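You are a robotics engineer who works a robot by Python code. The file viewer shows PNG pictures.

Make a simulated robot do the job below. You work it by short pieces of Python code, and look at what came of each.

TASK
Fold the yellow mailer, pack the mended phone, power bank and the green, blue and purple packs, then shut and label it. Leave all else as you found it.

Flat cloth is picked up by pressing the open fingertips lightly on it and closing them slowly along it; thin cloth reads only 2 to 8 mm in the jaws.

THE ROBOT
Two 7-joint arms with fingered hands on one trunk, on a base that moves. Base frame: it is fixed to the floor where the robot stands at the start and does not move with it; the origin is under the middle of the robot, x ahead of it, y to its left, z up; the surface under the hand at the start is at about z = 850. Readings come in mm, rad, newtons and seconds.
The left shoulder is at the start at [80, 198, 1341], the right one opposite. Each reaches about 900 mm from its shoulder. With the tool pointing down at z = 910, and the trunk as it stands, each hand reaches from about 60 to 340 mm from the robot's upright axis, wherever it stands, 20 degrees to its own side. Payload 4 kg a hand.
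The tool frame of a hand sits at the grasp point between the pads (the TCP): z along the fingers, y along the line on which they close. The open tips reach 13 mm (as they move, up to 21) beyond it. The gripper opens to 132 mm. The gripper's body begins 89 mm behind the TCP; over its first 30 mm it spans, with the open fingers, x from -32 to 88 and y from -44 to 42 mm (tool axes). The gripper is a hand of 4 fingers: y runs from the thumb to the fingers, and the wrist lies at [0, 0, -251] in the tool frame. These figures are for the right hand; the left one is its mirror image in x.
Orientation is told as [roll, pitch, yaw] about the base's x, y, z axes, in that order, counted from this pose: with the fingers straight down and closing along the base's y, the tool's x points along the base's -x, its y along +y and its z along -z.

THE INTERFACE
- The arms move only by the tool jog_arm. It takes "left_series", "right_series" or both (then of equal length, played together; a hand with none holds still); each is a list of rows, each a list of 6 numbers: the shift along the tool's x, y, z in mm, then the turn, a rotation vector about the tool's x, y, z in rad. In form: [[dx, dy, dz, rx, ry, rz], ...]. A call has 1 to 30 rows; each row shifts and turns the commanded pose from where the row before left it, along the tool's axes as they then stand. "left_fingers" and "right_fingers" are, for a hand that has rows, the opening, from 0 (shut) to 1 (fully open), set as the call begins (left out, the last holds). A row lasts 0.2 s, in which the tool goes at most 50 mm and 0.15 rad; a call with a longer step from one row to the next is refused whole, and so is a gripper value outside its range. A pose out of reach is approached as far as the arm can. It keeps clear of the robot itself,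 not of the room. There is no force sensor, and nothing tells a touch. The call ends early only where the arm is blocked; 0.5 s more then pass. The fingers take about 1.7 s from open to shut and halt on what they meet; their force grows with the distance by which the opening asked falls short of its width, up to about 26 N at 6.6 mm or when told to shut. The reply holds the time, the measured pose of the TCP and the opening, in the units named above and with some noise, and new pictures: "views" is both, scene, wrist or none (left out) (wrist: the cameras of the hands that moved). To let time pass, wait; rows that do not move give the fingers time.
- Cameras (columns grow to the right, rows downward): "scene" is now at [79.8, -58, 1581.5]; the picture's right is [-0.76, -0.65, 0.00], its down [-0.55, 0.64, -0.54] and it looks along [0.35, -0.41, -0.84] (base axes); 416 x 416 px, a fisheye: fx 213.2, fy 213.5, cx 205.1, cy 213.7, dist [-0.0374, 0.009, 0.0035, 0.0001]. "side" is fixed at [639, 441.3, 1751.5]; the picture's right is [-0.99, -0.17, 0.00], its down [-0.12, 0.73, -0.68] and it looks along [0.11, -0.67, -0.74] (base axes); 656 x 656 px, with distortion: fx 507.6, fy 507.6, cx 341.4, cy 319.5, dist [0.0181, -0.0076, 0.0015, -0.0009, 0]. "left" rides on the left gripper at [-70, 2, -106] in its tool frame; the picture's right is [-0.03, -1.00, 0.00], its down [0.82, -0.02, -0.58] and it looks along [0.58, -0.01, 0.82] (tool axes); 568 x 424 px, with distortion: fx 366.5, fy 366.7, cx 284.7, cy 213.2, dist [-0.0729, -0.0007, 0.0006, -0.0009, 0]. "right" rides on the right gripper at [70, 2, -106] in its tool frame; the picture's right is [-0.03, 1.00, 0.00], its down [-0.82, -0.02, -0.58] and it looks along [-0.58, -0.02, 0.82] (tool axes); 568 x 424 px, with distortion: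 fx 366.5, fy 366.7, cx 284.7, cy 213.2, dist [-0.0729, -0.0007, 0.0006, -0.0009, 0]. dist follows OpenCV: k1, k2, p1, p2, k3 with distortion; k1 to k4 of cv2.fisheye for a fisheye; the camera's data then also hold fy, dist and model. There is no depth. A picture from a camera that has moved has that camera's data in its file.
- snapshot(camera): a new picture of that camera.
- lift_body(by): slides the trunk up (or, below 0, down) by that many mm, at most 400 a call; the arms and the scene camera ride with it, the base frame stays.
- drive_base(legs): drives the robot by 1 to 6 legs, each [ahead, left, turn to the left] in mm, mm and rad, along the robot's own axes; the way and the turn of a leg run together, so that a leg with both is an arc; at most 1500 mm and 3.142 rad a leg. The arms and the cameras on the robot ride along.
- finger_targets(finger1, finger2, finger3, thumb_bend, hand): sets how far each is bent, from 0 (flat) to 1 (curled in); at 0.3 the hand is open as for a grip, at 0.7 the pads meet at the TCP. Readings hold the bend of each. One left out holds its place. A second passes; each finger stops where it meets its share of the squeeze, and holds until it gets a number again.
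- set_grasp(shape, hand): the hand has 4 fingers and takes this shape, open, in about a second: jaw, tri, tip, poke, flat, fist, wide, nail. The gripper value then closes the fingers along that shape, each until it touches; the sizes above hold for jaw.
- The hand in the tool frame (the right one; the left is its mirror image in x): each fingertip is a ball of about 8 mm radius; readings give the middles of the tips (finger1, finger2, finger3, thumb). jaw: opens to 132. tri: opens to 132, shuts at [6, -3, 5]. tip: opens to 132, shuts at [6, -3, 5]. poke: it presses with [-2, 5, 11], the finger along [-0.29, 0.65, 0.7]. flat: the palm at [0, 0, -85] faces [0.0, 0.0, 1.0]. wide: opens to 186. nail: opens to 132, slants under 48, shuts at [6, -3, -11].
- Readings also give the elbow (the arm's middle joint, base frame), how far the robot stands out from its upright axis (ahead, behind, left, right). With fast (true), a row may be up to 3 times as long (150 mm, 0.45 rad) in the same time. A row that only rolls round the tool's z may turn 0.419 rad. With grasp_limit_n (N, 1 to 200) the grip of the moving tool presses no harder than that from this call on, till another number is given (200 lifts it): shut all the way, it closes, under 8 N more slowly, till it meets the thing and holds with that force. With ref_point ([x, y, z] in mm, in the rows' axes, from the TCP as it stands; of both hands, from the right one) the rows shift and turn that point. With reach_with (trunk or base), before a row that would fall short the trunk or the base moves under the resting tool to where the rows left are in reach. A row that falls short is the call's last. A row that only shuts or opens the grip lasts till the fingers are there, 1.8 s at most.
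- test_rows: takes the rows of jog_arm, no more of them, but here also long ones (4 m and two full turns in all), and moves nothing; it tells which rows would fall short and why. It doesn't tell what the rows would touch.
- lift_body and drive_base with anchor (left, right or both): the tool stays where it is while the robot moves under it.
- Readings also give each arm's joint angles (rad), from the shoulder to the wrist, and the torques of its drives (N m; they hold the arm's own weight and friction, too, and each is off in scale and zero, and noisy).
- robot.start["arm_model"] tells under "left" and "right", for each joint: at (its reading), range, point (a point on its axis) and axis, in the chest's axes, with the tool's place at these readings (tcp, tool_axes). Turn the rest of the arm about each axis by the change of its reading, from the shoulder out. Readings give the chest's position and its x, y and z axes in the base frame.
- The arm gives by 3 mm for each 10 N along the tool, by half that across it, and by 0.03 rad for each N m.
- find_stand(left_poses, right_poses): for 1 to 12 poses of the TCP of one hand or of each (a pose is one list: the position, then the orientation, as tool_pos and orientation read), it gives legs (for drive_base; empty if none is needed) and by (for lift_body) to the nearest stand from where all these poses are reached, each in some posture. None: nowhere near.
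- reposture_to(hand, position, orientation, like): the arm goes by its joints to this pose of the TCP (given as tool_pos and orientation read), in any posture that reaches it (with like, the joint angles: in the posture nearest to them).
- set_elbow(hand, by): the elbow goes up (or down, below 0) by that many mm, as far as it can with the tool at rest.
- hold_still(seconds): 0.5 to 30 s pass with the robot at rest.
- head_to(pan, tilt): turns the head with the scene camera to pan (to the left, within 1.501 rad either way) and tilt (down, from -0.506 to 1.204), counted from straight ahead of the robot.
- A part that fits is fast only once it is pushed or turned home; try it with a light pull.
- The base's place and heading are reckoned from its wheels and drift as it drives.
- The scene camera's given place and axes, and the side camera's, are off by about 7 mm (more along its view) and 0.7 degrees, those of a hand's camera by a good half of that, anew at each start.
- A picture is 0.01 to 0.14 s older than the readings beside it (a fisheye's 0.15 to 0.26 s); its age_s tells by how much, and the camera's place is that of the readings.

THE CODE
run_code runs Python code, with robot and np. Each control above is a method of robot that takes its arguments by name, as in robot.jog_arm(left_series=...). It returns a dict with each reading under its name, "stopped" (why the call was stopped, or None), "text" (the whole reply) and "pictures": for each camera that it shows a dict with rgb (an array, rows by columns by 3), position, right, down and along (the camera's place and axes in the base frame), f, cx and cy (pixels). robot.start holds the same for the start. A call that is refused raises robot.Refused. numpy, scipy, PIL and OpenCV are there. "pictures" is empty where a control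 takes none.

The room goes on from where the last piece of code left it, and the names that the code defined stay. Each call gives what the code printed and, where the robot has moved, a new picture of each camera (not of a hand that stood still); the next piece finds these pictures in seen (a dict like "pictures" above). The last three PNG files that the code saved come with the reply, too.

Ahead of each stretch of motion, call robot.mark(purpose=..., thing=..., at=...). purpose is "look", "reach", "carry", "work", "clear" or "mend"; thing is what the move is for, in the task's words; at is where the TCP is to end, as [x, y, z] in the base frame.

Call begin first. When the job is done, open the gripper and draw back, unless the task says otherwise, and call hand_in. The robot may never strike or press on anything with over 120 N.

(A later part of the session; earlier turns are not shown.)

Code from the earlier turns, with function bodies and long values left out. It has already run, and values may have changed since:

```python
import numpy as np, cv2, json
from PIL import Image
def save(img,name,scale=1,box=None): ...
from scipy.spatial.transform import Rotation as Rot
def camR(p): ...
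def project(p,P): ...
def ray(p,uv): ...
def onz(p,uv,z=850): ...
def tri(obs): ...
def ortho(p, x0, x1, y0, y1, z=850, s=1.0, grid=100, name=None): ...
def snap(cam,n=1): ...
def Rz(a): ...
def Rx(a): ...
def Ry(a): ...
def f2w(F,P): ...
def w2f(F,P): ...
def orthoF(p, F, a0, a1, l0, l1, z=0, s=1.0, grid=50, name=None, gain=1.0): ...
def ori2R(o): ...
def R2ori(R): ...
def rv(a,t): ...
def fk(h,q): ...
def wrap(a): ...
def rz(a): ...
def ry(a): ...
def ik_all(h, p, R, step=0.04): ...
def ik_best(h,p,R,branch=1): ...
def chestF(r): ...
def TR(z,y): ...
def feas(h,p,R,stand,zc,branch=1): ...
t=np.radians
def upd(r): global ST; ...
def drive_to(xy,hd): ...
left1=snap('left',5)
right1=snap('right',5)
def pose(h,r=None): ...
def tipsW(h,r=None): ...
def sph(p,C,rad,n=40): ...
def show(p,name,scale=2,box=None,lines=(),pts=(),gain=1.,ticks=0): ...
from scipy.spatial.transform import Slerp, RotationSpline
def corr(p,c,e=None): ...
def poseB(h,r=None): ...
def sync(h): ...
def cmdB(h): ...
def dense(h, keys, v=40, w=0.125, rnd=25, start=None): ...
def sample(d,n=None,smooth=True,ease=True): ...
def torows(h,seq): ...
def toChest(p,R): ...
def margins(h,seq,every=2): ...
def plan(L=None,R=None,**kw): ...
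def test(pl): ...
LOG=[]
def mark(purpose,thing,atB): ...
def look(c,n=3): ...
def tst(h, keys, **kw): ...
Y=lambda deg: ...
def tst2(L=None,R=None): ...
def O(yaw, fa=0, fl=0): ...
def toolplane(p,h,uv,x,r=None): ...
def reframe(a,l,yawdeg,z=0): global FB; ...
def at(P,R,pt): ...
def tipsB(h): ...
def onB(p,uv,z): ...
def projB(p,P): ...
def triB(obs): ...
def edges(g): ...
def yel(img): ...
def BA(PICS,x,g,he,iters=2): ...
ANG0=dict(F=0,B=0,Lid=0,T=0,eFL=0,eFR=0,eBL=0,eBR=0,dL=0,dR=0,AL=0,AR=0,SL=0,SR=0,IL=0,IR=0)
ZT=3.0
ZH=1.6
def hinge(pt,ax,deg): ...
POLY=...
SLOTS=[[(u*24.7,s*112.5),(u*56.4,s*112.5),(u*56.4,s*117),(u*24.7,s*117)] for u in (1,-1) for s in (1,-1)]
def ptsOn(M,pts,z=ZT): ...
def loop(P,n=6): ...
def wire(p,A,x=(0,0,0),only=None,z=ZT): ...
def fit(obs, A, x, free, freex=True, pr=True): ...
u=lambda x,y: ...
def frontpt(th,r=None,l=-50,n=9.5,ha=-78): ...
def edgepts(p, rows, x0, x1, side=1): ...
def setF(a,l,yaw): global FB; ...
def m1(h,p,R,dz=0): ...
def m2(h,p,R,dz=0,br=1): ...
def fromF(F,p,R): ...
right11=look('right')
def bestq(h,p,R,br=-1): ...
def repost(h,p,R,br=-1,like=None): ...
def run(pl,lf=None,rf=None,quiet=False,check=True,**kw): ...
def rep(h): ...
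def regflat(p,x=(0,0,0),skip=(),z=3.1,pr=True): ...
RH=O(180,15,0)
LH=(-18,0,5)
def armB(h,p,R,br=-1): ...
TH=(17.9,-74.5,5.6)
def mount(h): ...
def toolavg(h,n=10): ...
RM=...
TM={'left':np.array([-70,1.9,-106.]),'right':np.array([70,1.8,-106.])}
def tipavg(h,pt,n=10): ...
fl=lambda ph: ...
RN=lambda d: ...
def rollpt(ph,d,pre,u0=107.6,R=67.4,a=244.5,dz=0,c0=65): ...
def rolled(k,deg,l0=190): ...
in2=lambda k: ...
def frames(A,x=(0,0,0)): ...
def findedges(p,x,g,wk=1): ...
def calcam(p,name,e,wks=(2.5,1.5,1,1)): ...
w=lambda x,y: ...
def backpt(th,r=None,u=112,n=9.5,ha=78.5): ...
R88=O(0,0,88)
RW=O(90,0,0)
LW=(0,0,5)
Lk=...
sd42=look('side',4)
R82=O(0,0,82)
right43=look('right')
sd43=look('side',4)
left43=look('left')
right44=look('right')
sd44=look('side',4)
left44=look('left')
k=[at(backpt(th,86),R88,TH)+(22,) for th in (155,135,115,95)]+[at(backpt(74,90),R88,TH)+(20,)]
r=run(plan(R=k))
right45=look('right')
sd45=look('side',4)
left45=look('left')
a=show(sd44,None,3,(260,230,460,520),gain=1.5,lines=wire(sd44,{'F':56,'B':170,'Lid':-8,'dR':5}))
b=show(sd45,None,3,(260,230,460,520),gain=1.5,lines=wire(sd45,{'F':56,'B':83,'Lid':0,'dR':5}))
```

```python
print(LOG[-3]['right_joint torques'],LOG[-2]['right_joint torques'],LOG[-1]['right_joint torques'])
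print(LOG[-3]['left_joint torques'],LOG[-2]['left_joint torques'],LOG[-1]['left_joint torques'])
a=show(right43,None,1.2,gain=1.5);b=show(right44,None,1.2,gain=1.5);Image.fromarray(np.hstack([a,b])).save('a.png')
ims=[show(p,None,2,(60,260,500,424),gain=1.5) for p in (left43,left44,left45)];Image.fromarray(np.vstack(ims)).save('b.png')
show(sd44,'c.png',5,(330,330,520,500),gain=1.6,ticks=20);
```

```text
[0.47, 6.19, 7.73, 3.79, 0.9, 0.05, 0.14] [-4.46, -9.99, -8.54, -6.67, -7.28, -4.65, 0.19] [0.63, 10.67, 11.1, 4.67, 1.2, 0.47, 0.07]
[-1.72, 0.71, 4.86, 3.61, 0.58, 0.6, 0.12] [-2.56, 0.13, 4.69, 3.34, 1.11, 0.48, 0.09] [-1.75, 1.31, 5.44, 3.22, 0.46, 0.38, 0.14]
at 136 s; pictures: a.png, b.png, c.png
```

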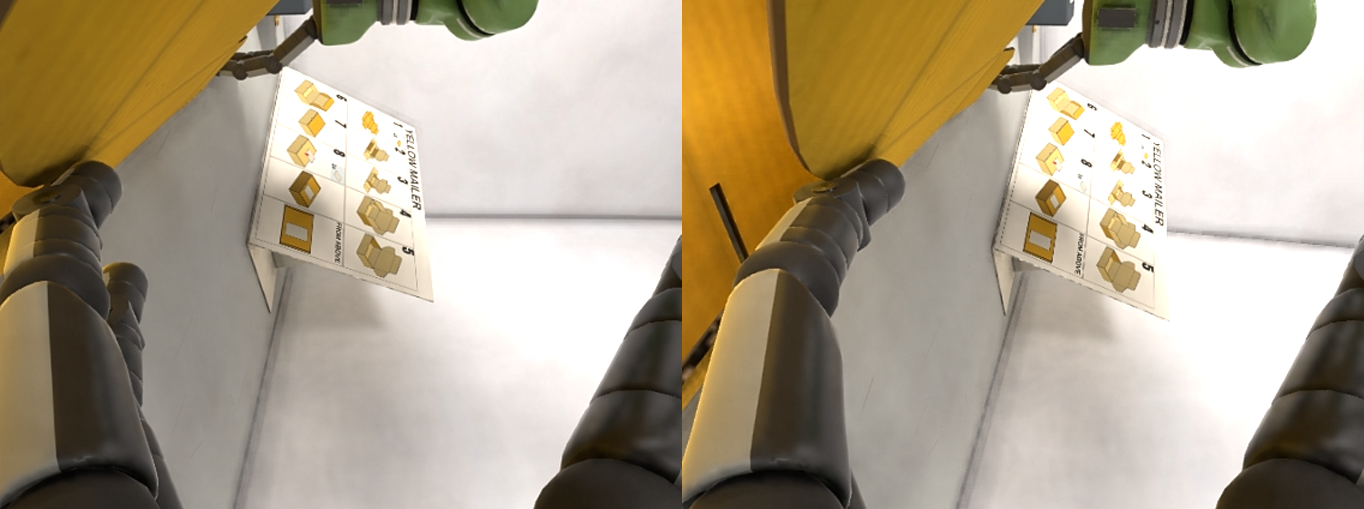

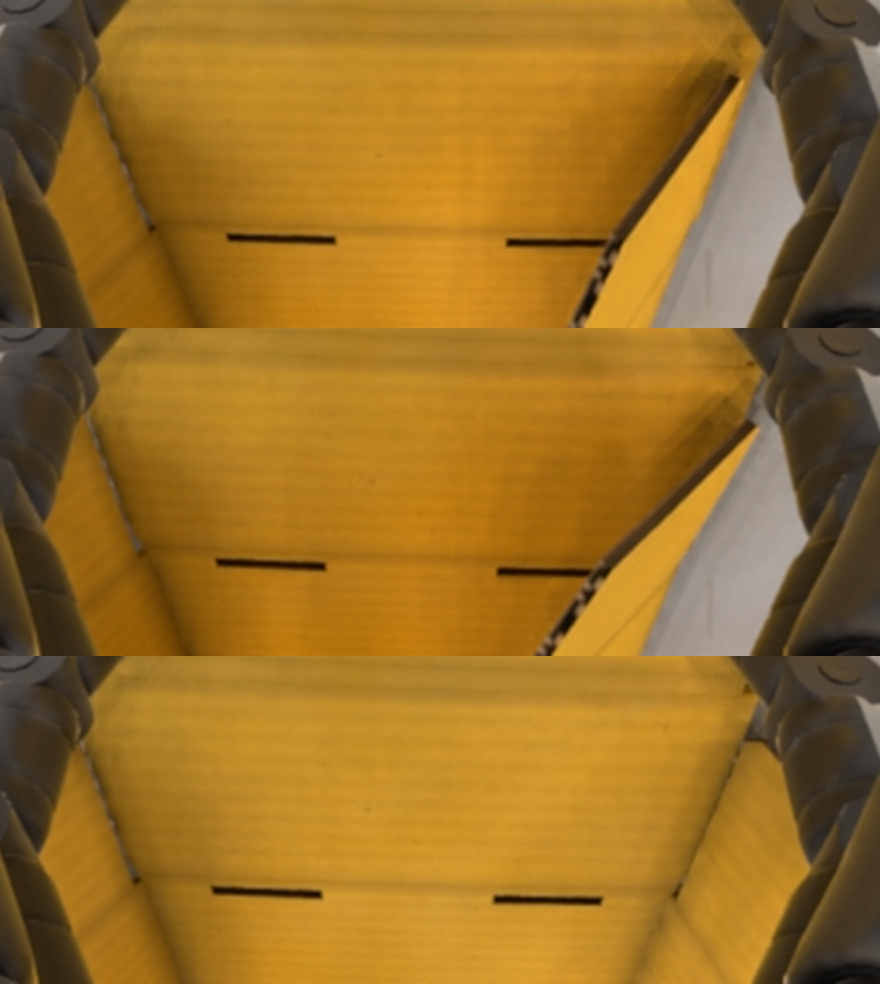

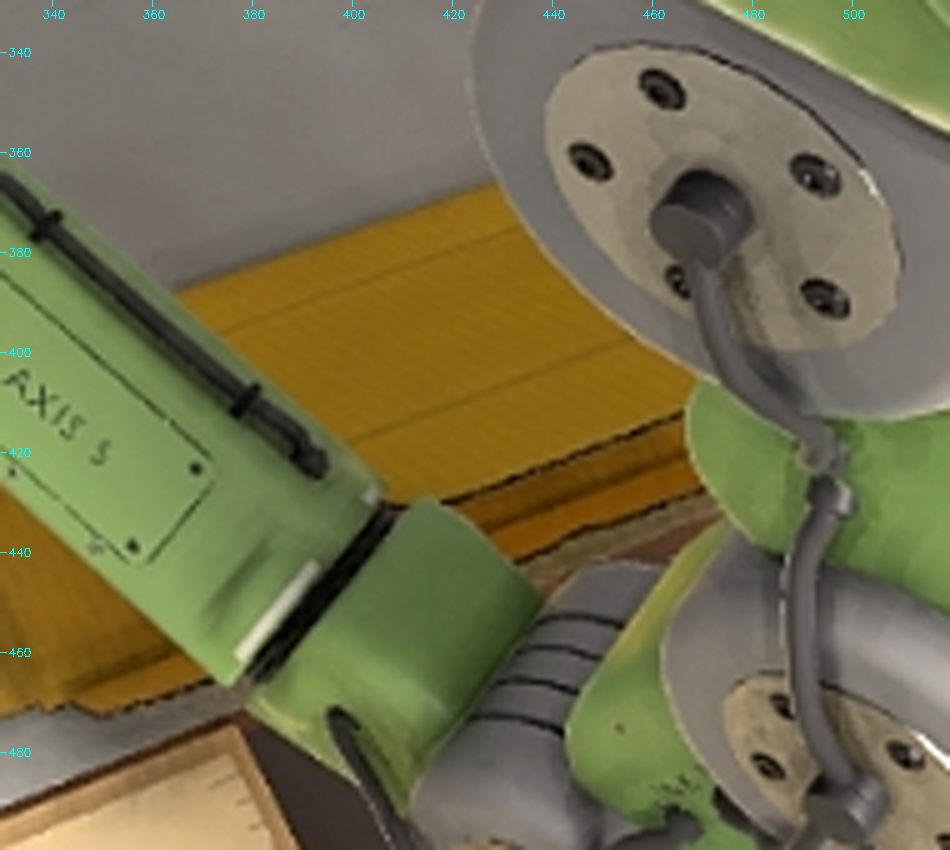

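```python
w=lambda x,y,k:(60+(x+.5)/2-.5,260+(y-328*k+.5)/2-.5)
def Lobs(p,k,pts): return [(p,'base',(a,114.7),w(x,y,k)) for a,(x,y) in zip((-56.4,-24.7,24.7,56.4),pts)]
ws=lambda x,y:(260+(x-600+.5)/3-.5,230+(y+.5)/3-.5)
obs=Lobs(left45,2,[(212,890),(321,895),(494,899),(602,901)])+[(right45,'dR',(218,-176.4),(150,296)),(right45,'dR',(271,-176.4),(405,355)),(right45,'dR',(295,-109),(416,215)),(right45,'dR',(154,-109),(26,100)),(sd45,'dL',(271,176.4),ws(736,282)),(sd45,'Lid',(300.5,-109),ws(1130,122)),(sd45,'IL',(-70.6,279.4),ws(715,765))]
A,X=fit(obs,{'F':56,'B':72,'dR':5},(0,0,-2),['B','Lid','dR'])
obs=Lobs(left44,1,[(217,562),(325,567),(498,571)])+[(left44,'eBL',((84,189.7),(136,189.7)),w(680,495,1)),(left44,'eBL',((84,189.7),(136,189.7)),w(615,560,1)),(sd44,'T',((373,-80),(373,80)),(440,421.5)),(sd44,'T',((373,-80),(373,80)),(420,428.5))]
A44,X44=fit(obs,{'F':56,'B':140,'dR':5},X,['B','Lid'],False)
show(sd45,'a.png',3,(260,230,460,520),gain=1.5,lines=wire(sd45,A,X));
```

```text
x [-9.7  0.2 -1. ] {'B': 69.6, 'Lid': 0.9, 'dR': 2.2} res [ 0.9  2.8  1.1  2.2  0.3  2.1  0.7  1.5 -0.7 -0.2 -1.6 -1.  -1.4 -0.9
  0.2 -0.2  0.7  0.2 -0.5 -0.1  0.4  0.5]
x [-9.7  0.2 -1. ] {'B': 127.7, 'Lid': 15.4} res [-0.8  1.  -0.4  0.6 -1.7  0.6 -5.4  3.1 -0.4  0.4]
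at 136 s; pictures: a.png
```

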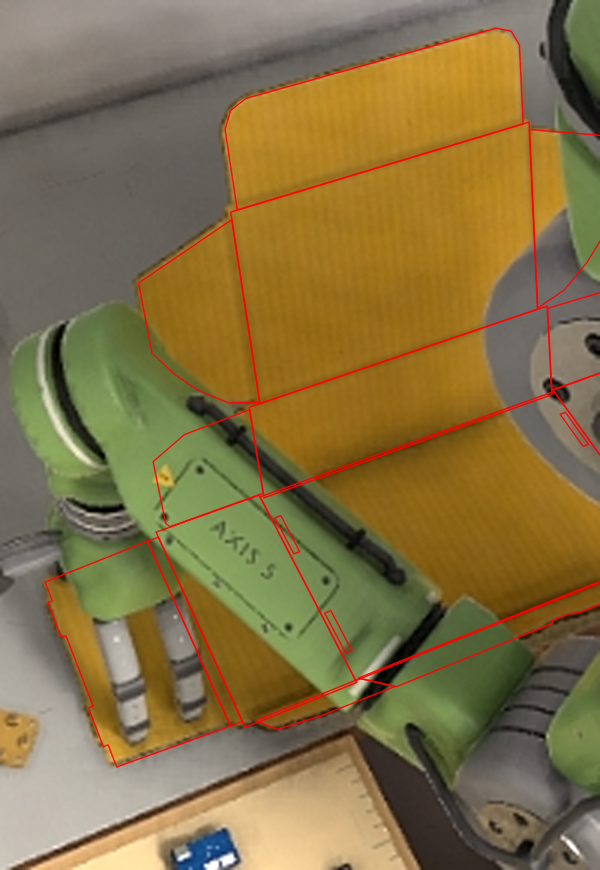

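```python
reframe(-9.7,0.2,-1.2)
def toolcam(h):
    p=dict(left1 if h=='left' else right1);p['position']=TM[h].copy();p['right'],p['down'],p['along']=RM[h];return corr(p,h)
def tplane(h,uv,x):
    p=toolcam(h);d=ray(p,uv);c=p['position'];return (c+d*((x-c[0])/d[:,0])[:,None])[:,1:].round(1)
print('shut DIP',tplane('left',[(178,147),(341,156)],-28),tplane('left',[(202,249),(346,253)],8),'PIP',tplane('left',[(76,206)],-29))
print('w55 DIP',tplane('left',[(98,151),(436,161)],-28),'PIP',tplane('left',[(3,219)],-29))
print('nail shut DIP',tplane('right',[(179,158),(392,151)],28),'PIP',tplane('right',[(512,203)],29))
print('open PIP',tplane('right',[(560,215)],29),'far PIP (nail .33)',tplane('right',[(500,338)],-7))
show(right11,'a.png',1.5,gain=2.2,ticks=40);
```

```text
shut DIP [[ 26.3 -13.2]
 [-16.7 -17. ]] [[ 23.9 -12.5]
 [-22.6 -13.3]] PIP [[ 39.4 -43.3]]
w55 DIP [[ 46.9 -16. ]
 [-41.2 -18.4]] PIP [[ 52.  -48.1]]
nail shut DIP [[-27.5 -20.5]
 [ 28.9 -19.5]] PIP [[ 47.4 -46.4]]
open PIP [[ 55.3 -50.9]] far PIP (nail .33) [[ 53.4 -53.5]]
at 136 s; pictures: a.png
```

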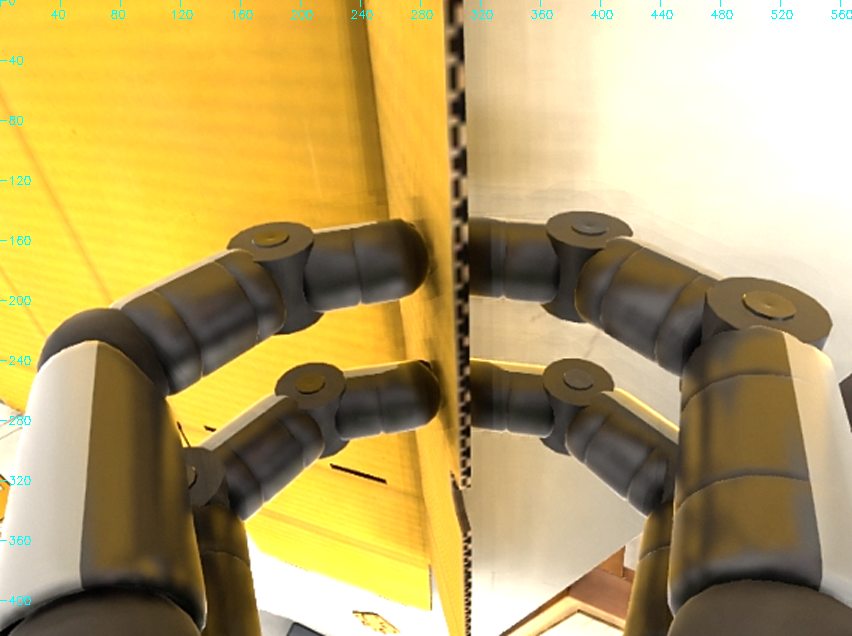

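```python
print(POLY,SLOTS,ANG0,ZT)
rep('left');rep('right');print(tipsB('left').round(1));print(tipsB('right').round(1))
A0={'F':56,'B':70}
ps=look('scene');pS=look('side');pR=look('right');pL=look('left')
a=show(ps,None,2.2);b=show(pS,None,2.5,box=(200,150,566,516))
Image.fromarray(np.hstack([a[:915],b[:915]])).save('a.png')
show(pR,'b.png',1.8,lines=wire(pR,A0));show(pL,'c.png',1.8,lines=wire(pL,A0))
```

```text
{'base': [(-76.5, -119.5), (76.5, -119.5), (76.5, 119.5), (-76.5, 119.5)], 'F': [(-76.5, -117), (-153.3, -117), (-153.3, -10), (-144, -6), (-144, 6), (-153.3, 10), (-153.3, 117), (-76.5, 117)], 'B': [(76.5, -117), (153, -117), (153, 117), (76.5, 117)], 'Lid': [(153, -109), (300.5, -109), (300.5, 109), (153, 109)], 'T': [(300.5, -104.4), (357, -104.4), (368, -99), (373, -88), (373, 88), (368, 99), (357, 104.4), (300.5, 104.4)], 'eFL': [(-80.5, 117), (-80.5, 187), (-84, 189.7), (-136.5, 189.7), (-149, 165), (-151, 117)], 'eBL': [(80.5, 117), (80.5, 187), (84, 189.7), (136.5, 189.7), (149, 165), (151, 117)], 'dL': [(154, 109), (162, 131), (179, 150), (197, 164), (218, 176.4), (271, 176.4), (295, 109)], 'AL': [(-78, 119.5), (78, 119.5), (78, 197), (-78, 197)], 'SL': [(-73.5, 197), (73.5, 197), (73.5, 205), (-73.5, 205)], 'IL': [(-73.5, 205), (73.5, 205), (70.6, 279.4), (55, 279.4), (55, 282.5), (27, 282.5), (27, 279.4), (-27, 279.4), (-27, 282.5), (-55, 282.5), (-55, 279.4), (-70.6, 279.4)], 'eFR': [(-80.5, -117), (-80.5, -187), (-84, -189.7), (-136.5, -189.7), (-149, -165), (-151, -117)], 'eBR': [(80.5, -117), (80.5, -187), (84, -189.7), (136.5, -189.7), (149, -165), (151, -117)], 'dR': [(154, -109), (162, -131), (179, -150), (197, -164), (218, -176.4), (271, -176.4), (295, -109)], 'AR': [(-78, -119.5), (78, -119.5), (78, -197), (-78, -197)], 'SR': [(-73.5, -197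), (73.5, -197), (73.5, -205), (-73.5, -205)], 'IR': [(-73.5, -205), (73.5, -205), (70.6, -279.4), (55, -279.4), (55, -282.5), (27, -282.5), (27, -279.4), (-27, -279.4), (-27, -282.5), (-55, -282.5), (-55, -279.4), (-70.6, -279.4)]} [[(24.7, 112.5), (56.4, 112.5), (56.4, 117), (24.7, 117)], [(24.7, -112.5), (56.4, -112.5), (56.4, -117), (24.7, -117)], [(-24.7, 112.5), (-56.4, 112.5), (-56.4, 117), (-24.7, 117)], [(-24.7, -112.5), (-56.4, -112.5), (-56.4, -117), (-24.7, -117)]] {'F': 0, 'B': 0, 'Lid': 0, 'T': 0, 'eFL': 0, 'eFR': 0, 'eBL': 0, 'eBR': 0, 'dL': 0, 'dR': 0, 'AL': 0, 'AR': 0, 'SL': 0, 'SR': 0, 'IL': 0, 'IR': 0} 3.0
left at [  4.8 244.1  16.5] err [0.3 0.2 7. ] rot [ 0.001 -0.002 -0.007] w 108.0 q [ 0.51 -0.39  0.48  1.75  0.86 -2.33 -2.76] chest 1389.4
right at [ 141.2 -112.2  160.9] err [-1.3  0.1  0.4] rot [ 0.005 -0.001  0.003] w 163.3 q [ 0.17 -0.1   0.82  0.63  2.28 -2.21 -1.02] chest 1389.4
[[-58.3 262.1  10.8]
 [-57.8 225.5  11. ]
 [ 67.2 227.   12. ]
 [ 67.2 264.5  11.5]]
[[ 123.2 -121.9  265.5]
 [ 159.3 -121.   264.4]
 [ 159.3 -107.9   86.6]
 [ 123.  -110.    87.2]]
at 136 s; pictures: a.png, b.png, c.png
```

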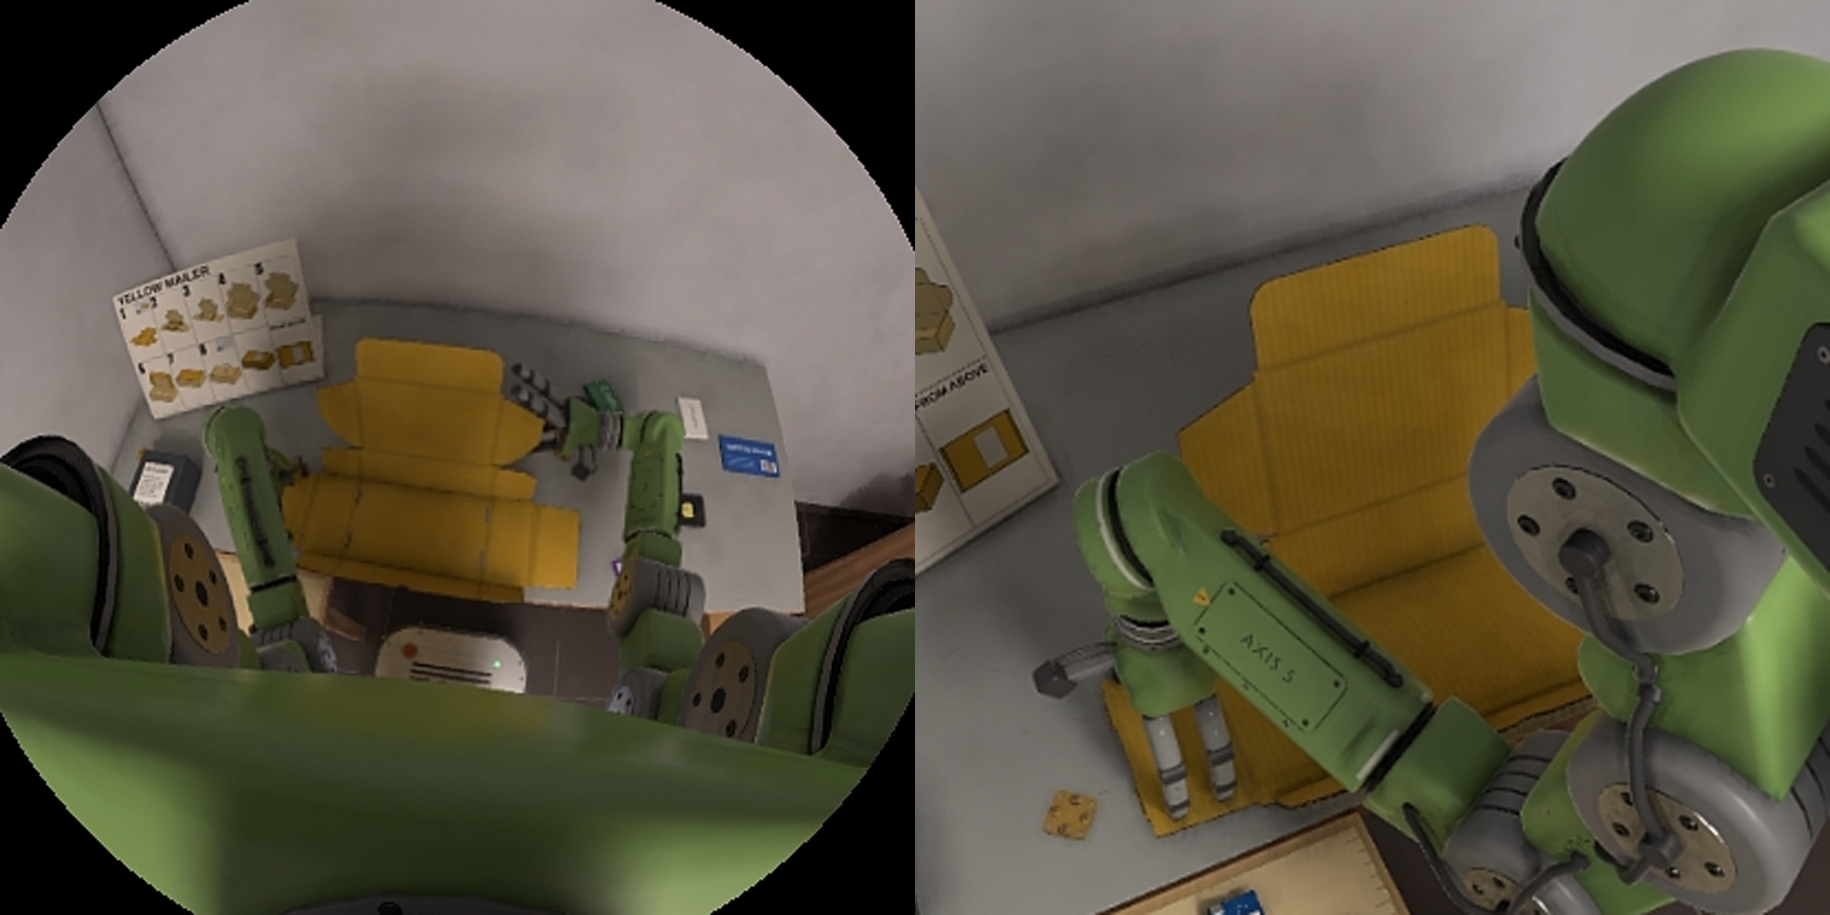

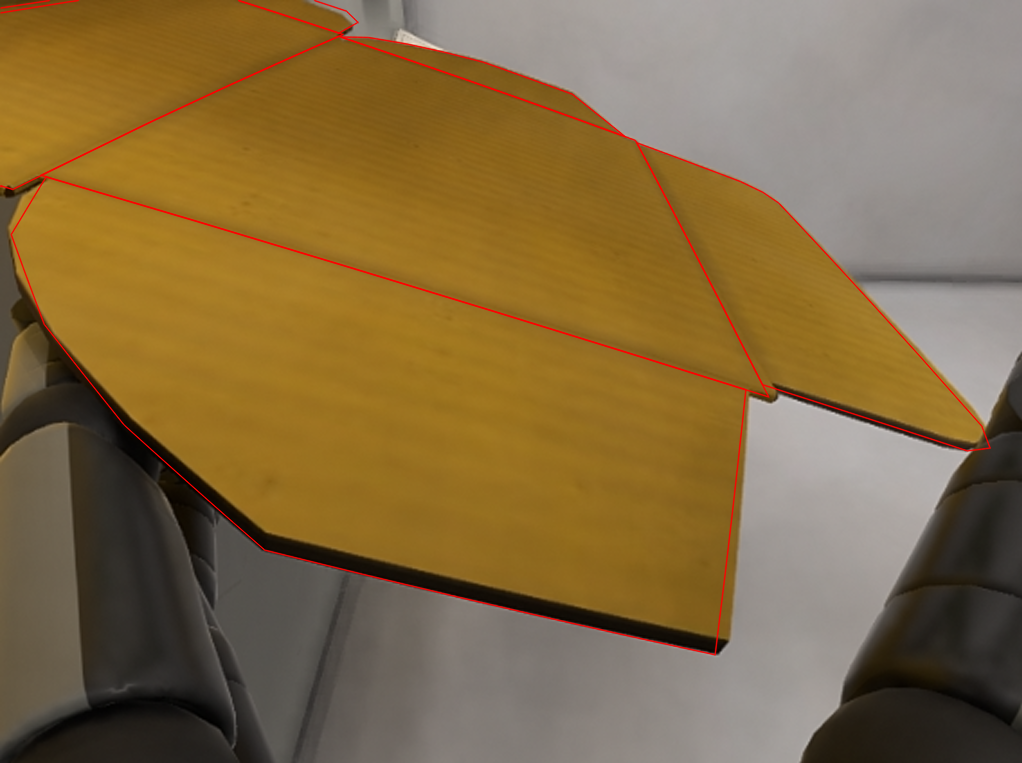

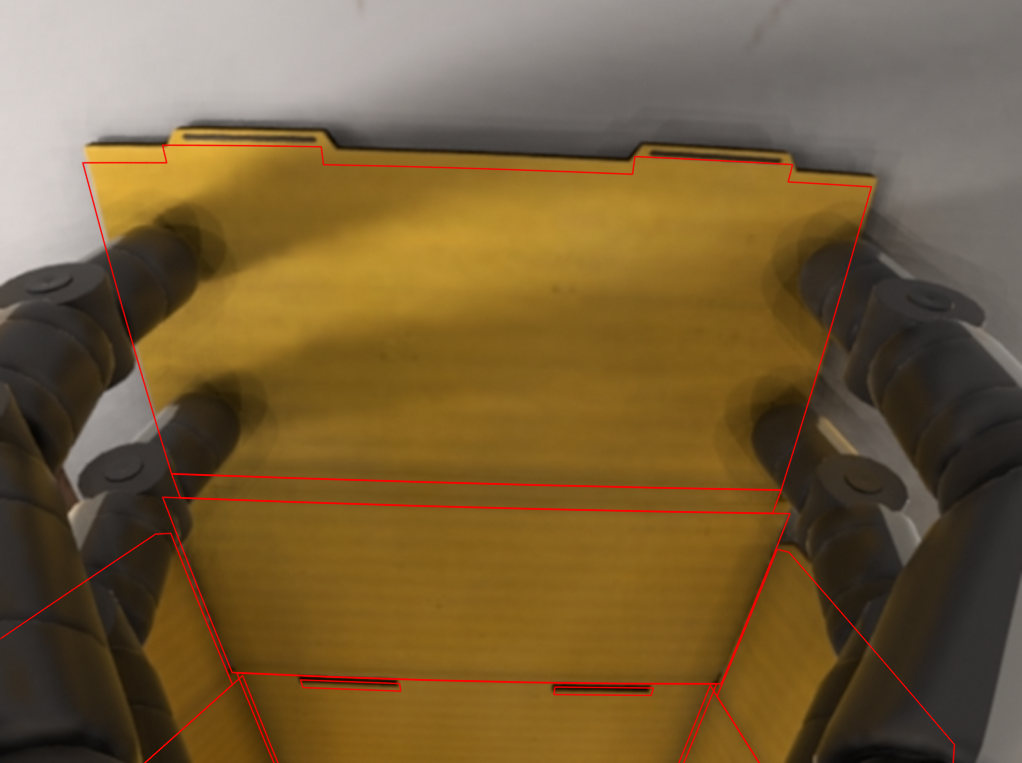

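```python
FG={132:[(74,5),(68,-20),(55,-51)],55:[(36,5),(45,-17),(52,-48)],33:[(24.5,5),(35,-16),(45,-47)],0:[(8,5),(23,-13),(39,-43)]}
def fing(w):
    ks=sorted(FG);Aa=np.array([FG[k] for k in ks],float)
    return np.array([[np.interp(w,ks,Aa[:,i,j]) for j in range(2)] for i in range(3)])
def handpts(h,w=0,prof=None):
    P=[];N=[];sx=1 if h=='right' else -1
    for nm,x,sy in (('f1',18,1),('f2',-18,1),('f3',-18,-1),('th',18,-1)):
        g=np.vstack([prof[nm] if prof and nm in prof else fing(w),[30,-92]]);rr=[8,9.5,11,12]
        for i in range(3):
            for f in (0,.25,.5,.75):
                q=g[i]*(1-f)+g[i+1]*f;P.append([sx*x,sy*q[0],q[1],rr[i]*(1-f)+rr[i+1]*f]);N.append(nm+'.%g'%(i+f))
    for x in (-22,0,22):
        for y in (-32,-16,0,16,32):
            for z in (-97,-112,-127): P.append([x,y,z,13]);N.append('body')
    for x,z in ((45,-120),(70,-108),(72,-125)): P.append([sx*x,2,z,19]);N.append('cam')
    for z,r in ((-150,42),(-180,44),(-215,46),(-251,60)): P.append([0,0,z,r]);N.append('wrist')
    return np.array(P,float),N
from matplotlib.path import Path as MP
def pdist(Mk,poly,X):
    Q=(X-Mk[:3,3])@Mk[:3,:3];pl=np.array(poly,float);q=Q[:,:2]
    Aa=pl;Bb=np.roll(pl,-1,0);d=Bb-Aa
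    u=np.clip(((q[:,None]-Aa)*d).sum(2)/(d*d).sum(1),0,1);e=np.linalg.norm(q[:,None]-(Aa+u[...,None]*d),axis=2).min(1)
    cr=((Aa[:,1]>q[:,None,1])!=(Bb[:,1]>q[:,None,1]))&(q[:,None,0]<d[:,0]*(q[:,None,1]-Aa[:,1])/np.where(d[:,1]==0,1e-9,d[:,1])+Aa[:,0])
    e[cr.sum(1)%2==1]=0
    return np.hypot(e,np.maximum(np.abs(Q[:,2]-1.5)-1.4,0))
def clear(h,k,w,A,x=(0,0,0),prof=None,lim=15,other=None):
    P,N=handpts(h,w,prof);X=k[0]+P[:,:3]@k[1].T;M=frames(A,x);o=[]
    for n in POLY:
        d=pdist(M[n],POLY[n],X)-P[:,3];i=d.argmin()
        if d[i]<lim: o.append((d[i],'%s:%s %.1f'%(n,N[i],d[i])))
    d=X[:,2]-P[:,3];i=d.argmin()
    if d[i]<lim: o.append((d[i],'table:%s %.1f'%(N[i],d[i])))
    if other:
        P2,N2=handpts('left' if h=='right' else 'right',other[1]);X2=other[0][0]+P2[:,:3]@other[0][1].T
        D=np.linalg.norm(X[:,None]-X2,axis=2)-P[:,3,None]-P2[:,3];i,j=np.unravel_index(D.argmin(),D.shape)
        if D[i,j]<40: o.append((D[i,j],'HAND %s-%s %.0f'%(N[i],N2[j],D[i,j])))
    return ', '.join(s for _,s in sorted(o))
print(ZH)
```

```text
Traceback (most recent call last):
  File "code81", line 19, in <module>
    from matplotlib.path import Path as MP
ModuleNotFoundError: No module named 'matplotlib'
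at 136 s; pictures: none, as the robot has not moved
```

```python
def pdist(Mk,poly,X):
    Q=(X-Mk[:3,3])@Mk[:3,:3];pl=np.array(poly,float);q=Q[:,:2]
    Aa=pl;Bb=np.roll(pl,-1,0);d=Bb-Aa
    u=np.clip(((q[:,None]-Aa)*d).sum(2)/(d*d).sum(1),0,1);e=np.linalg.norm(q[:,None]-(Aa+u[...,None]*d),axis=2).min(1)
    cr=((Aa[:,1]>q[:,None,1])!=(Bb[:,1]>q[:,None,1]))&(q[:,None,0]<d[:,0]*(q[:,None,1]-Aa[:,1])/np.where(d[:,1]==0,1e-9,d[:,1])+Aa[:,0])
    e[cr.sum(1)%2==1]=0
    return np.hypot(e,np.maximum(np.abs(Q[:,2]-1.5)-1.4,0))
def clear(h,k,w,A,x=(0,0,0),prof=None,lim=12,other=None):
    P,N=handpts(h,w,prof);X=k[0]+P[:,:3]@k[1].T;M=frames(A,x);o=[]
    for n in POLY:
        d=pdist(M[n],POLY[n],X)-P[:,3];i=d.argmin()
        if d[i]<lim: o.append((d[i],'%s:%s %.1f'%(n,N[i],d[i])))
    d=X[:,2]-P[:,3];i=d.argmin()
    if d[i]<lim: o.append((d[i],'table:%s %.1f'%(N[i],d[i])))
    if other:
        P2,N2=handpts('left' if h=='right' else 'right',other[1]);X2=other[0][0]+P2[:,:3]@other[0][1].T
        D=np.linalg.norm(X[:,None]-X2,axis=2)-P[:,3,None]-P2[:,3];i,j=np.unravel_index(D.argmin(),D.shape)
        if D[i,j]<40: o.append((D[i,j],'HAND %s-%s %.0f'%(N[i],N2[j],D[i,j])))
    return ', '.join(s for _,s in sorted(o))
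print(ZH)
def earkey(h,wall,side,th,e,psi,el=35,r=42,s=50,gap=0,flip=False):
    # closed jaw pushing an ear's outer face; wall 'F'/'B', side +1 left / -1 right
    sg=1 if wall=='B' else -1
    hh=np.array([sg*np.cos(t(th)),0,np.sin(t(th))]);n=np.array([-sg*np.sin(t(th)),0,np.cos(t(th))]);lat=np.array([0,side,0.])
    H=np.array([sg*76.5,side*117,ZH])+r*hh+(3-ZH)*n*0
    d=lambda e:np.cos(t(e))*lat+np.sin(t(e))*n
    m=-d(e+90);P=H+s*d(e)+(ZH+8+gap)*m
    u=np.cos(t(el))*d(psi)+np.sin(t(el))*hh
    R=TR(-u,-hh if flip else hh)
    xs=np.sign(R[:,0]@d(psi+90));ys=-1 if flip else 1
    return at(P,R,(18*xs,8*ys,5))
for e,psi in ((0,-15),(30,0),(60,15),(90,32),(125,52)):
    k=earkey('right','B',-1,70,e,psi)
    print(e,k[0].round(0),(-k[1][:,2]).round(2),k[1][:,0].round(2),m2('right',*k),'|',clear('right',k,0,{'F':56,'B':70,'eBR':e}))
for fl in (False,True):
  for e,psi in ((0,-15),(30,0),(60,15),(90,32),(125,52)):
    k=earkey('right','F',-1,56,e,psi,flip=fl)
    print(e,k[0].round(0),(-k[1][:,2]).round(2),k[1][:,0].round(2),m2('right',*k),'|',clear('right',k,0,{'F':56,'B':70,'eBR':63,'eFR':e}))
```

```text
1.6
0 [ 117. -171.   28.] [ 0.4  -0.79  0.47] [-0.91 -0.26  0.33] -- | table:f3.2 -1.3, eBR:f1.0 0.1
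30 [  91. -174.   37.] [ 0.2  -0.82  0.54] [-0.94 -0.    0.34] -- | eBR:f1.0 0.1, table:f3.1 10.8
60 [  68. -163.   46.] [-0.   -0.79  0.61] [-0.91  0.26  0.33] 0.03[j5 -2.8 j6 1.8 j7 1.0 ph 1.2-1.3] | eBR:f1.0 0.1
90 [  53. -144.   51.] [-0.21 -0.69  0.69] [-0.8   0.53  0.29] 0.11[j5 -2.8 j6 1.5 j7 1.5 ph 1.3-1.6] | eBR:f1.0 0.1
125 [  50. -116.   52.] [-0.41 -0.5   0.76] [-0.58  0.79  0.21] -- | eBR:f1.0 0.1
0 [-122. -171.   17.] [-0.5  -0.79  0.36] [-0.8   0.26 -0.54] 0.07[j5 2.7 j6 2.8 j7 -1.1 ph 1.0-1.1] | table:th.2 -18.1, eFR:f2.0 0.1
30 [ -99. -174.   33.] [-0.32 -0.82  0.48] [-0.83  0.   -0.56] -- | eFR:f2.0 0.1, table:th.1 3.6
60 [ -79. -163.   46.] [-0.14 -0.79  0.59] [-0.8  -0.26 -0.54] -- | eFR:f2.0 0.1
90 [ -65. -144.   55.] [ 0.04 -0.69  0.72] [-0.7  -0.53 -0.47] -- | eFR:f2.0 0.1
125 [ -63. -116.   57.] [ 0.21 -0.5   0.84] [-0.51 -0.79 -0.34] 0.13[j5 2.7 j6 2.6 j7 -0.1 ph 1.8-1.9] | eFR:f2.0 0.1
0 [-122. -171.   17.] [-0.5  -0.79  0.36] [ 0.8  -0.26  0.54] 0.07[j5 2.7 j6 2.8 j7 2.0 ph 1.0-1.1] | table:f2.2 -18.1, eFR:th.0 0.1
30 [ -99. -174.   33.] [-0.32 -0.82  0.48] [0.83 0.   0.56] -- | eFR:th.0 0.1, table:f2.1 3.6
60 [ -79. -163.   46.] [-0.14 -0.79  0.59] [0.8  0.26 0.54] -- | eFR:th.0 0.1
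90 [ -65. -144.   55.] [ 0.04 -0.69  0.72] [0.7  0.53 0.47] -- | eFR:th.0 0.1
125 [ -63. -116.   57.] [ 0.21 -0.5   0.84] [0.51 0.79 0.34] -- | eFR:th.0 0.1
at 136 s; pictures: none, as the robot has not moved
```

```python
def earkey(h,wall,side,th,e,psi,el=35,r=50,s=48,gap=0,flip=False,roll=0):
    sg=1 if wall=='B' else -1
    hh=np.array([sg*np.cos(t(th)),0,np.sin(t(th))]);n=np.array([-sg*np.sin(t(th)),0,np.cos(t(th))]);lat=np.array([0,side,0.])
    H=np.array([sg*76.5,side*117,ZH])+r*hh
    d=lambda e:np.cos(t(e))*lat+np.sin(t(e))*n
    m=-d(e+90);P=H+s*d(e)+(ZH+8+gap)*m
    u=np.cos(t(el))*d(psi)+np.sin(t(el))*hh
    y=hh*(1-roll)+roll*np.array([0,0,1.])
    R=TR(-u,-y if flip else y)
    xs=np.sign(R[:,0]@d(psi+90));ys=-1 if flip else 1
    return at(P,R,(18*xs,8*ys,5))
for e,psi,el,ro in ((0,-15,42,.5),(30,0,40,.3),(60,15,37,0),(90,32,35,0),(125,52,32,0)):
    k=earkey('right','B',-1,70,e,psi,el,roll=ro)
    print(e,k[0].round(0),(-k[1][:,2]).round(2),m2('right',*k,0,-1),'|',clear('right',k,0,{'F':56,'B':70,'eBR':e}))
for fl in (False,True):
  for e,psi,el,ro in ((0,-15,48,.6),(30,0,42,.3),(60,15,37,0),(90,32,35,0),(125,52,32,0)):
    k=earkey('right','F',-1,56,e,psi,el,flip=fl,roll=ro,r=56,s=46)
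    print(e,k[0].round(0),(-k[1][:,2]).round(2),m2('right',*k,0,-1),'|',clear('right',k,0,{'F':56,'B':70,'eBR':63,'eFR':e}))
```

```text
0 [ 122. -166.   39.] [ 0.41 -0.72  0.56] 0.40[j5 1.7 j6 -2.5 j7 -1.0 ph 1.2-1.4] | eBR:f1.1 -3.2
30 [  96. -171.   47.] [ 0.22 -0.77  0.6 ] 0.56[j5 1.7 j6 -2.3 j7 -0.8 ph 1.2-1.6] | eBR:f1.0.75 -0.8
60 [  72. -162.   53.] [ 0.01 -0.77  0.64] 0.71[j5 1.6 j6 -2.1 j7 -0.5 ph 1.3-1.7] | eBR:f1.0 0.1, dR:f2.2 10.9
90 [  57. -144.   58.] [-0.21 -0.69  0.69] 0.75[j5 1.4 j6 -1.9 j7 -0.3 ph 1.3-1.8] | eBR:f1.0 0.1
125 [  54. -117.   59.] [-0.45 -0.52  0.73] 0.53[j5 0.9 j6 -1.4 j7 -0.0 ph 1.5-1.8] | eBR:f1.0 0.1
0 [-134. -161.   35.] [-0.56 -0.65  0.52] -- | eFR:f2.0.75 -5.3, table:th.1 9.7
30 [-112. -168.   46.] [-0.37 -0.74  0.55] 0.30[j5 1.7 j6 -2.3 j7 -1.7 ph 1.3-1.4] | eFR:f2.0.75 -1.8
60 [ -89. -161.   56.] [-0.17 -0.77  0.61] 0.42[j5 1.7 j6 -2.2 j7 -1.7 ph 1.4-1.6] | eFR:f2.0 0.1
90 [ -76. -144.   65.] [ 0.04 -0.69  0.72] 0.50[j5 1.6 j6 -2.3 j7 -1.5 ph 1.5-1.8] | eFR:f2.0 0.1
125 [ -73. -118.   66.] [ 0.26 -0.52  0.81] 0.41[j5 1.6 j6 -2.5 j7 -1.4 ph 1.5-1.9] | eFR:f2.0 0.1
0 [-134. -161.   35.] [-0.56 -0.65  0.52] -- | eFR:th.0.75 -5.3, table:f2.1 9.7
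30 [-112. -168.   46.] [-0.37 -0.74  0.55] 0.30[j5 1.7 j6 -2.3 j7 1.5 ph 1.3-1.4] | eFR:th.0.75 -1.8
60 [ -89. -161.   56.] [-0.17 -0.77  0.61] 0.42[j5 1.7 j6 -2.2 j7 1.4 ph 1.4-1.6] | eFR:th.0 0.1
90 [ -76. -144.   65.] [ 0.04 -0.69  0.72] 0.50[j5 1.6 j6 -2.3 j7 1.6 ph 1.5-1.8] | eFR:th.0 0.1
125 [ -73. -118.   66.] [ 0.26 -0.52  0.81] 0.41[j5 1.6 j6 -2.5 j7 1.8 ph 1.5-1.9] | eFR:th.0 0.1
at 136 s; pictures: none, as the robot has not moved
```

```python
for e,psi,el,ro in [(0,p_,el_,ro_) for p_ in (-15,-8,0) for el_ in (25,35) for ro_ in (0.5,1)]:
    k=earkey('right','F',-1,56,e,psi,el,roll=ro,r=56,s=46)
    print(psi,el,ro,k[0].round(0),(-k[1][:,2]).round(2),m2('right',*k,0,-1),'|',clear('right',k,0,{'F':56,'B':70,'eBR':63,'eFR':e}))
print(robot.start['arm_model']['right'].keys() if hasattr(robot.start['arm_model']['right'],'keys') else '')
am=robot.start['arm_model']['right']
print([j['range'] for j in am['joints']] if 'joints' in am else am)
```

```text
-15 25 0.5 [-133. -163.   31.] [-0.43 -0.88  0.22] -- | table:th.2 -11.6, eFR:f2.0.75 -2.0
-15 25 1 [-135. -161.   36.] [-0.43 -0.88  0.22] -- | eFR:f2.0.75 -4.7, table:f3.2 -3.7
-15 35 0.5 [-133. -163.   33.] [-0.5  -0.79  0.36] -- | eFR:f2.0.75 -3.0, table:th.2 -2.8
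-15 35 1 [-135. -160.   37.] [-0.5  -0.79  0.36] -- | eFR:f2.0.75 -5.6, table:f3.2 4.9
-8 25 0.5 [-133. -166.   32.] [-0.34 -0.9   0.28] 0.05[j5 2.1 j6 -2.8 j7 -1.5 ph 1.0-1.0] | table:th.2 -8.2, eFR:f2.0.75 -3.1
-8 25 1 [-135. -163.   36.] [-0.34 -0.9   0.28] 0.01[j5 2.1 j6 -2.8 j7 -1.2 ph 1.0-1.0] | eFR:f2.0.75 -6.1, table:f3.2 -0.0
-8 35 0.5 [-133. -165.   33.] [-0.42 -0.81  0.41] 0.04[j5 2.0 j6 -2.8 j7 -1.5 ph 1.1-1.2] | eFR:f2.0.75 -3.9, table:th.2 0.7
-8 35 1 [-135. -162.   37.] [-0.42 -0.81  0.41] 0.01[j5 2.0 j6 -2.8 j7 -1.2 ph 1.1-1.1] | eFR:f2.0.75 -6.8, table:f3.2 8.6
0 25 0.5 [-132. -168.   32.] [-0.24 -0.91  0.35] 0.12[j5 2.0 j6 -2.7 j7 -1.5 ph 1.1-1.2] | eFR:f2.0.75 -4.4, table:th.2 -3.8
0 25 1 [-135. -166.   37.] [-0.24 -0.91  0.35] 0.09[j5 2.0 j6 -2.8 j7 -1.1 ph 1.1-1.2] | eFR:f2.0.75 -7.6, table:f3.2 4.5
0 35 0.5 [-133. -168.   33.] [-0.32 -0.82  0.48] 0.18[j5 2.0 j6 -2.7 j7 -1.4 ph 1.2-1.3] | eFR:f2.0.75 -4.8, table:th.2 5.1
0 35 1 [-136. -164.   38.] [-0.32 -0.82  0.48] 0.17[j5 2.0 j6 -2.7 j7 -1.1 ph 1.2-1.3] | eFR:f2.0.75 -8.1
dict_keys(['at', 'range', 'point', 'axis', 'slides', 'tcp', 'tool_axes'])
{'at': [1.25, -0.80983, 1.38754, 1.44269, 1.97362, 2.72149, -0.84718], 'range': [[-1.8675, 1.8675], [-1.15192, 2.16421], [-0.45379, 1.65806], [0.03491, 2.56563], [-2.86234, 2.86234], [-2.86234, 2.86234], [-3.00197, 3.00197]], 'point': [[78.6, -196.1, 100.5], [78.7, -196.2, 0.4], [40.5, -80.9, -115.6], [79.0, -196.7, -236.4], [111.7, -295.0, -226.3], [170.5, -472.3, -135.9], [170.6, -472.3, -205.9]], 'axis': [[0.0009, -0.001, -1.0], [-0.949, -0.3154, -0.0006], [-0.949, -0.3154, -0.0006], [-0.949, -0.3154, -0.0006], [0.2836, -0.8543, 0.4356], [0.5739, -0.6494, -0.499], [0.001, -0.001, -1.0]], 'slides': [False, False, False, False, False, False, False], 'tcp':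 [170.8, -472.5, -387.3], 'tool_axes': [[-1.0, 0.0, -0.0009], [0.0, 1.0, -0.001], [0.001, -0.001, -1.0]]}
at 136 s; pictures: none, as the robot has not moved
```

```python
p0,R0_=cmdB('right')
K=lambda e,psi,el,ro,**kw: earkey('right','B',-1,70,e,psi,el,roll=ro,**kw)
s0=K(0,-15,42,.3,gap=14)
pl1=plan(R=[(p0+[10,-45,0],R0_,30),(p0+[16,-95,-5],R0_)],ease=True)
for k in pl1['right']: print(k[0].round(0),clear('right',k,132,A0))
mid=(np.array([150,-215,100.]),Slerp([0,1],Rot.from_matrix([R0_,s0[1]]))(0.5).as_matrix())
pl2={'right':sample(dense('right',[mid,(s0[0]+[8,-18,18],s0[1]),s0],start=pl1['right'][-1]))}
for k in pl2['right']: print(k[0].round(0),m2('right',*k,0,-1),clear('right',k,0,A0),'||',clear('right',k,132,A0))
```

```text
[ 144. -118.  161.] T:f2.0 -1.9, dR:th.1.75 1.4, Lid:th.0 9.8
[ 149. -139.  161.] dR:th.0.75 10.7
[ 154. -167.  160.] 
[ 157. -196.  157.] 
[ 158. -207.  156.] 
[ 158. -209.  150.] 0.32[j5 2.4 j6 -2.5 j7 -0.9 ph 1.1-1.4]  || 
[ 155. -213.  135.] 0.29[j5 2.3 j6 -2.6 j7 -0.9 ph 1.1-1.4]  || 
[ 153. -215.  118.] 0.28[j5 2.2 j6 -2.6 j7 -0.9 ph 1.2-1.4]  || 
[ 150. -215.  102.] 0.29[j5 2.1 j6 -2.6 j7 -0.9 ph 1.2-1.4]  || dR:f1.0 5.9
[ 148. -212.   87.] 0.28[j5 2.0 j6 -2.6 j7 -0.9 ph 1.2-1.4]  || dR:f1.0 -2.7, table:f3.0 7.8
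[ 147. -204.   74.] 0.33[j5 1.9 j6 -2.5 j7 -1.0 ph 1.2-1.4]  || dR:f1.0 -8.0, table:f3.0 -3.7
[ 144. -191.   59.] 0.34[j5 1.8 j6 -2.5 j7 -1.0 ph 1.2-1.4]  || table:f3.0 -16.4, dR:f1.0 -5.3
[ 138. -176.   41.] 0.42[j5 1.7 j6 -2.4 j7 -1.0 ph 1.1-1.4]  || table:f3.0 -33.1, dR:f1.0 -4.7
[ 134. -167.   33.] 0.44[j5 1.7 j6 -2.4 j7 -1.0 ph 1.1-1.3] table:f3.1 8.3, eBR:f1.1 11.7 || table:f3.0 -40.8, dR:f1.0 -5.6, Lid:f1.0 8.1
at 136 s; pictures: none, as the robot has not moved
```

```python
mark('reach','yellow mailer: back right ear',s0[0])
run(pl1,quiet=True)
upd(robot.set_grasp(shape='jaw',hand='right'))
pl2=plan(R=[mid,(s0[0]+[8,-18,18],s0[1],18),(s0[0],s0[1],14)],w=0.1)
print(len(pl2['right']))
run(pl2,rf=0)
pR=look('right');show(pR,'b.png',1.8,lines=wire(pR,A0));print(tipsB('right').round(1))
```

```text
11
right at [ 138.  -172.3   36.6] err [ 3.5 -5.   3.7] rot [-0.007 -0.008 -0.002] w 54.7 q [ 0.11  0.44  0.36  0.52  1.71 -2.44 -0.96] chest 1389.4
[[ 117.4 -150.4   69.3]
 [ 151.8 -141.9   56.5]
 [ 154.5 -177.    13.6]
 [ 120.8 -197.8    9.2]]
at 141 s; pictures: scene, right, side, b.png
```

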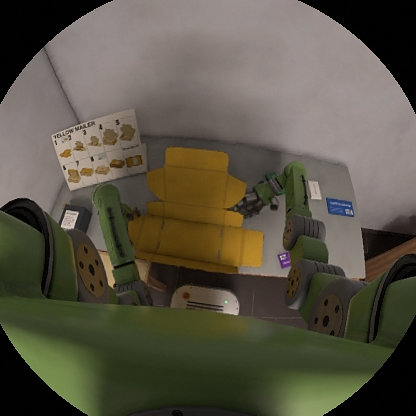

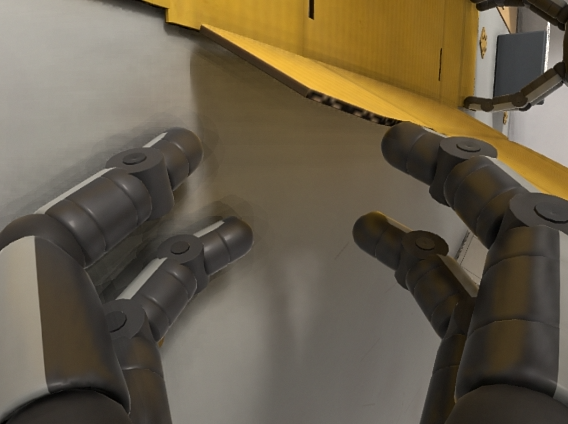

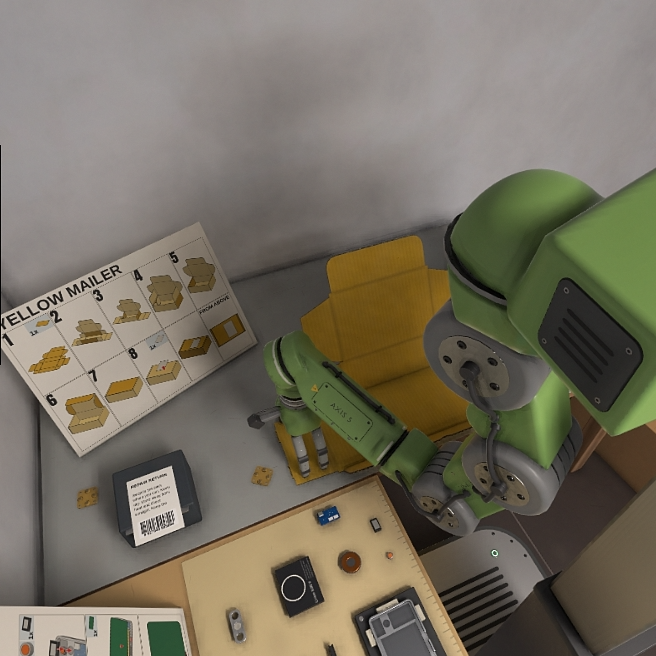

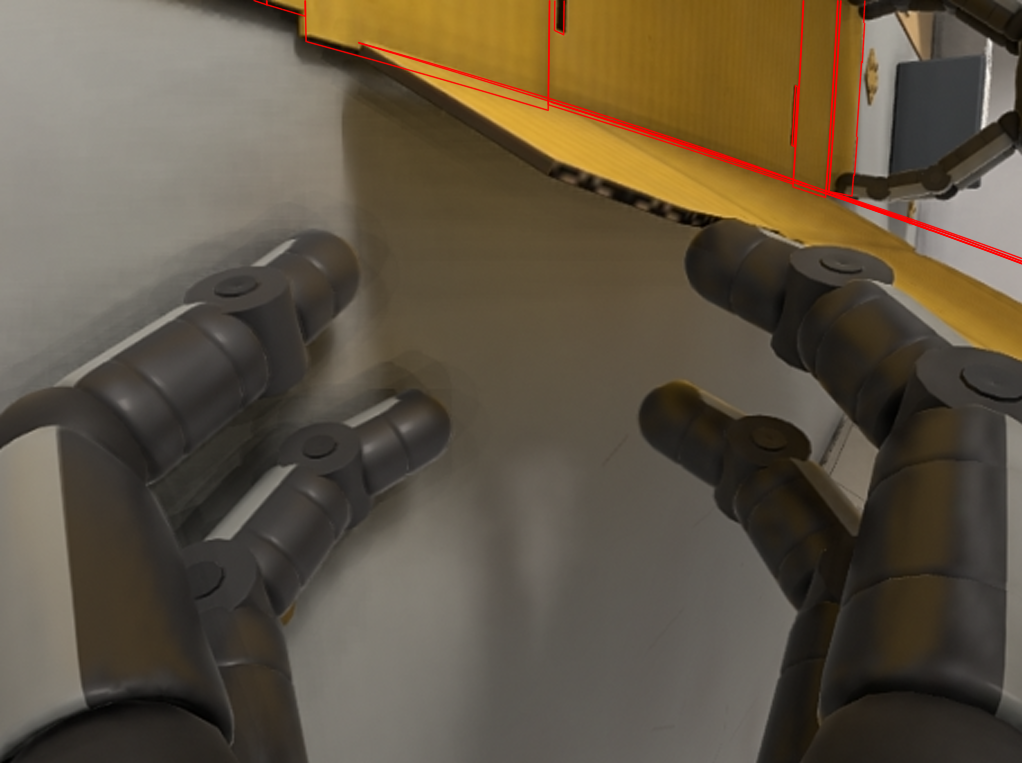

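```python
ps=look('scene',5);pL=look('left');pS=look('side')
a=show(ps,'a.png',7,box=(160,130,300,280),gain=1.3)
show(pL,'c.png',1.8,lines=wire(pL,A0))
show(pR,'b.png',4,box=(300,40,568,240),gain=1.8,ticks=20)
print(LOG[-1]['text'])
```

```text
time: 141.0
left_tool_pos: [796.4, -47.5, 865.5]
left_orientation: [0.002, 0.001, 0.566]
left_gripper_width: 108.1
left_shape: jaw
left_bend: [0.37, 0.37, 0.37, 0.37]
left_fingertips: [[-18.3, 61.9, 4.9], [18.3, 62.3, 5.3], [18.0, -62.1, 4.6], [-19.5, -62.6, 5.1]]
left_joint angles: [0.513, -0.386, 0.487, 1.742, 0.867, -2.337, -2.758]
left_joint torques: [-2.2, 0.12, 3.98, 3.35, 0.87, 0.51, -0.1]
left_elbow: [534.1, 106.8, 1072.1]
right_tool_pos: [509.4, -377.8, 886.6]
right_orientation: [0.945, 0.225, -0.668]
right_gripper_width: 54.7
right_shape: jaw
right_bend: [0.51, 0.54, 0.62, 0.52]
right_fingertips: [[18.7, 40.0, 5.3], [-18.5, 33.9, 4.8], [-18.6, -21.6, 3.1], [18.2, -36.7, 4.4]]
right_joint angles: [0.11, 0.44, 0.356, 0.515, 1.71, -2.445, -0.963]
right_joint torques: [-3.65, 10.36, 5.84, 1.22, 0.63, 0.68, 0.25]
right_elbow: [291.9, -297.7, 1145.5]
right joints allow a turn about the tool's z of: [4.189, -2.094]
trunk travel left (down, up): [-800.0, 40.0]
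robot x, y, heading: [333.0, 72.7, -1.033]
stands out: [642.0, 275.0, 434.0, 314.0]
chest position: [331.7, 67.2, 1389.4]
chest axes: [[0.5093, -0.8606, -0.0007], [0.8606, 0.5093, 0.0019], [-0.0013, -0.0016, 1.0]]
head pan, tilt: [0.148, 1.148]
at 143 s; pictures: a.png, c.png, b.png
```

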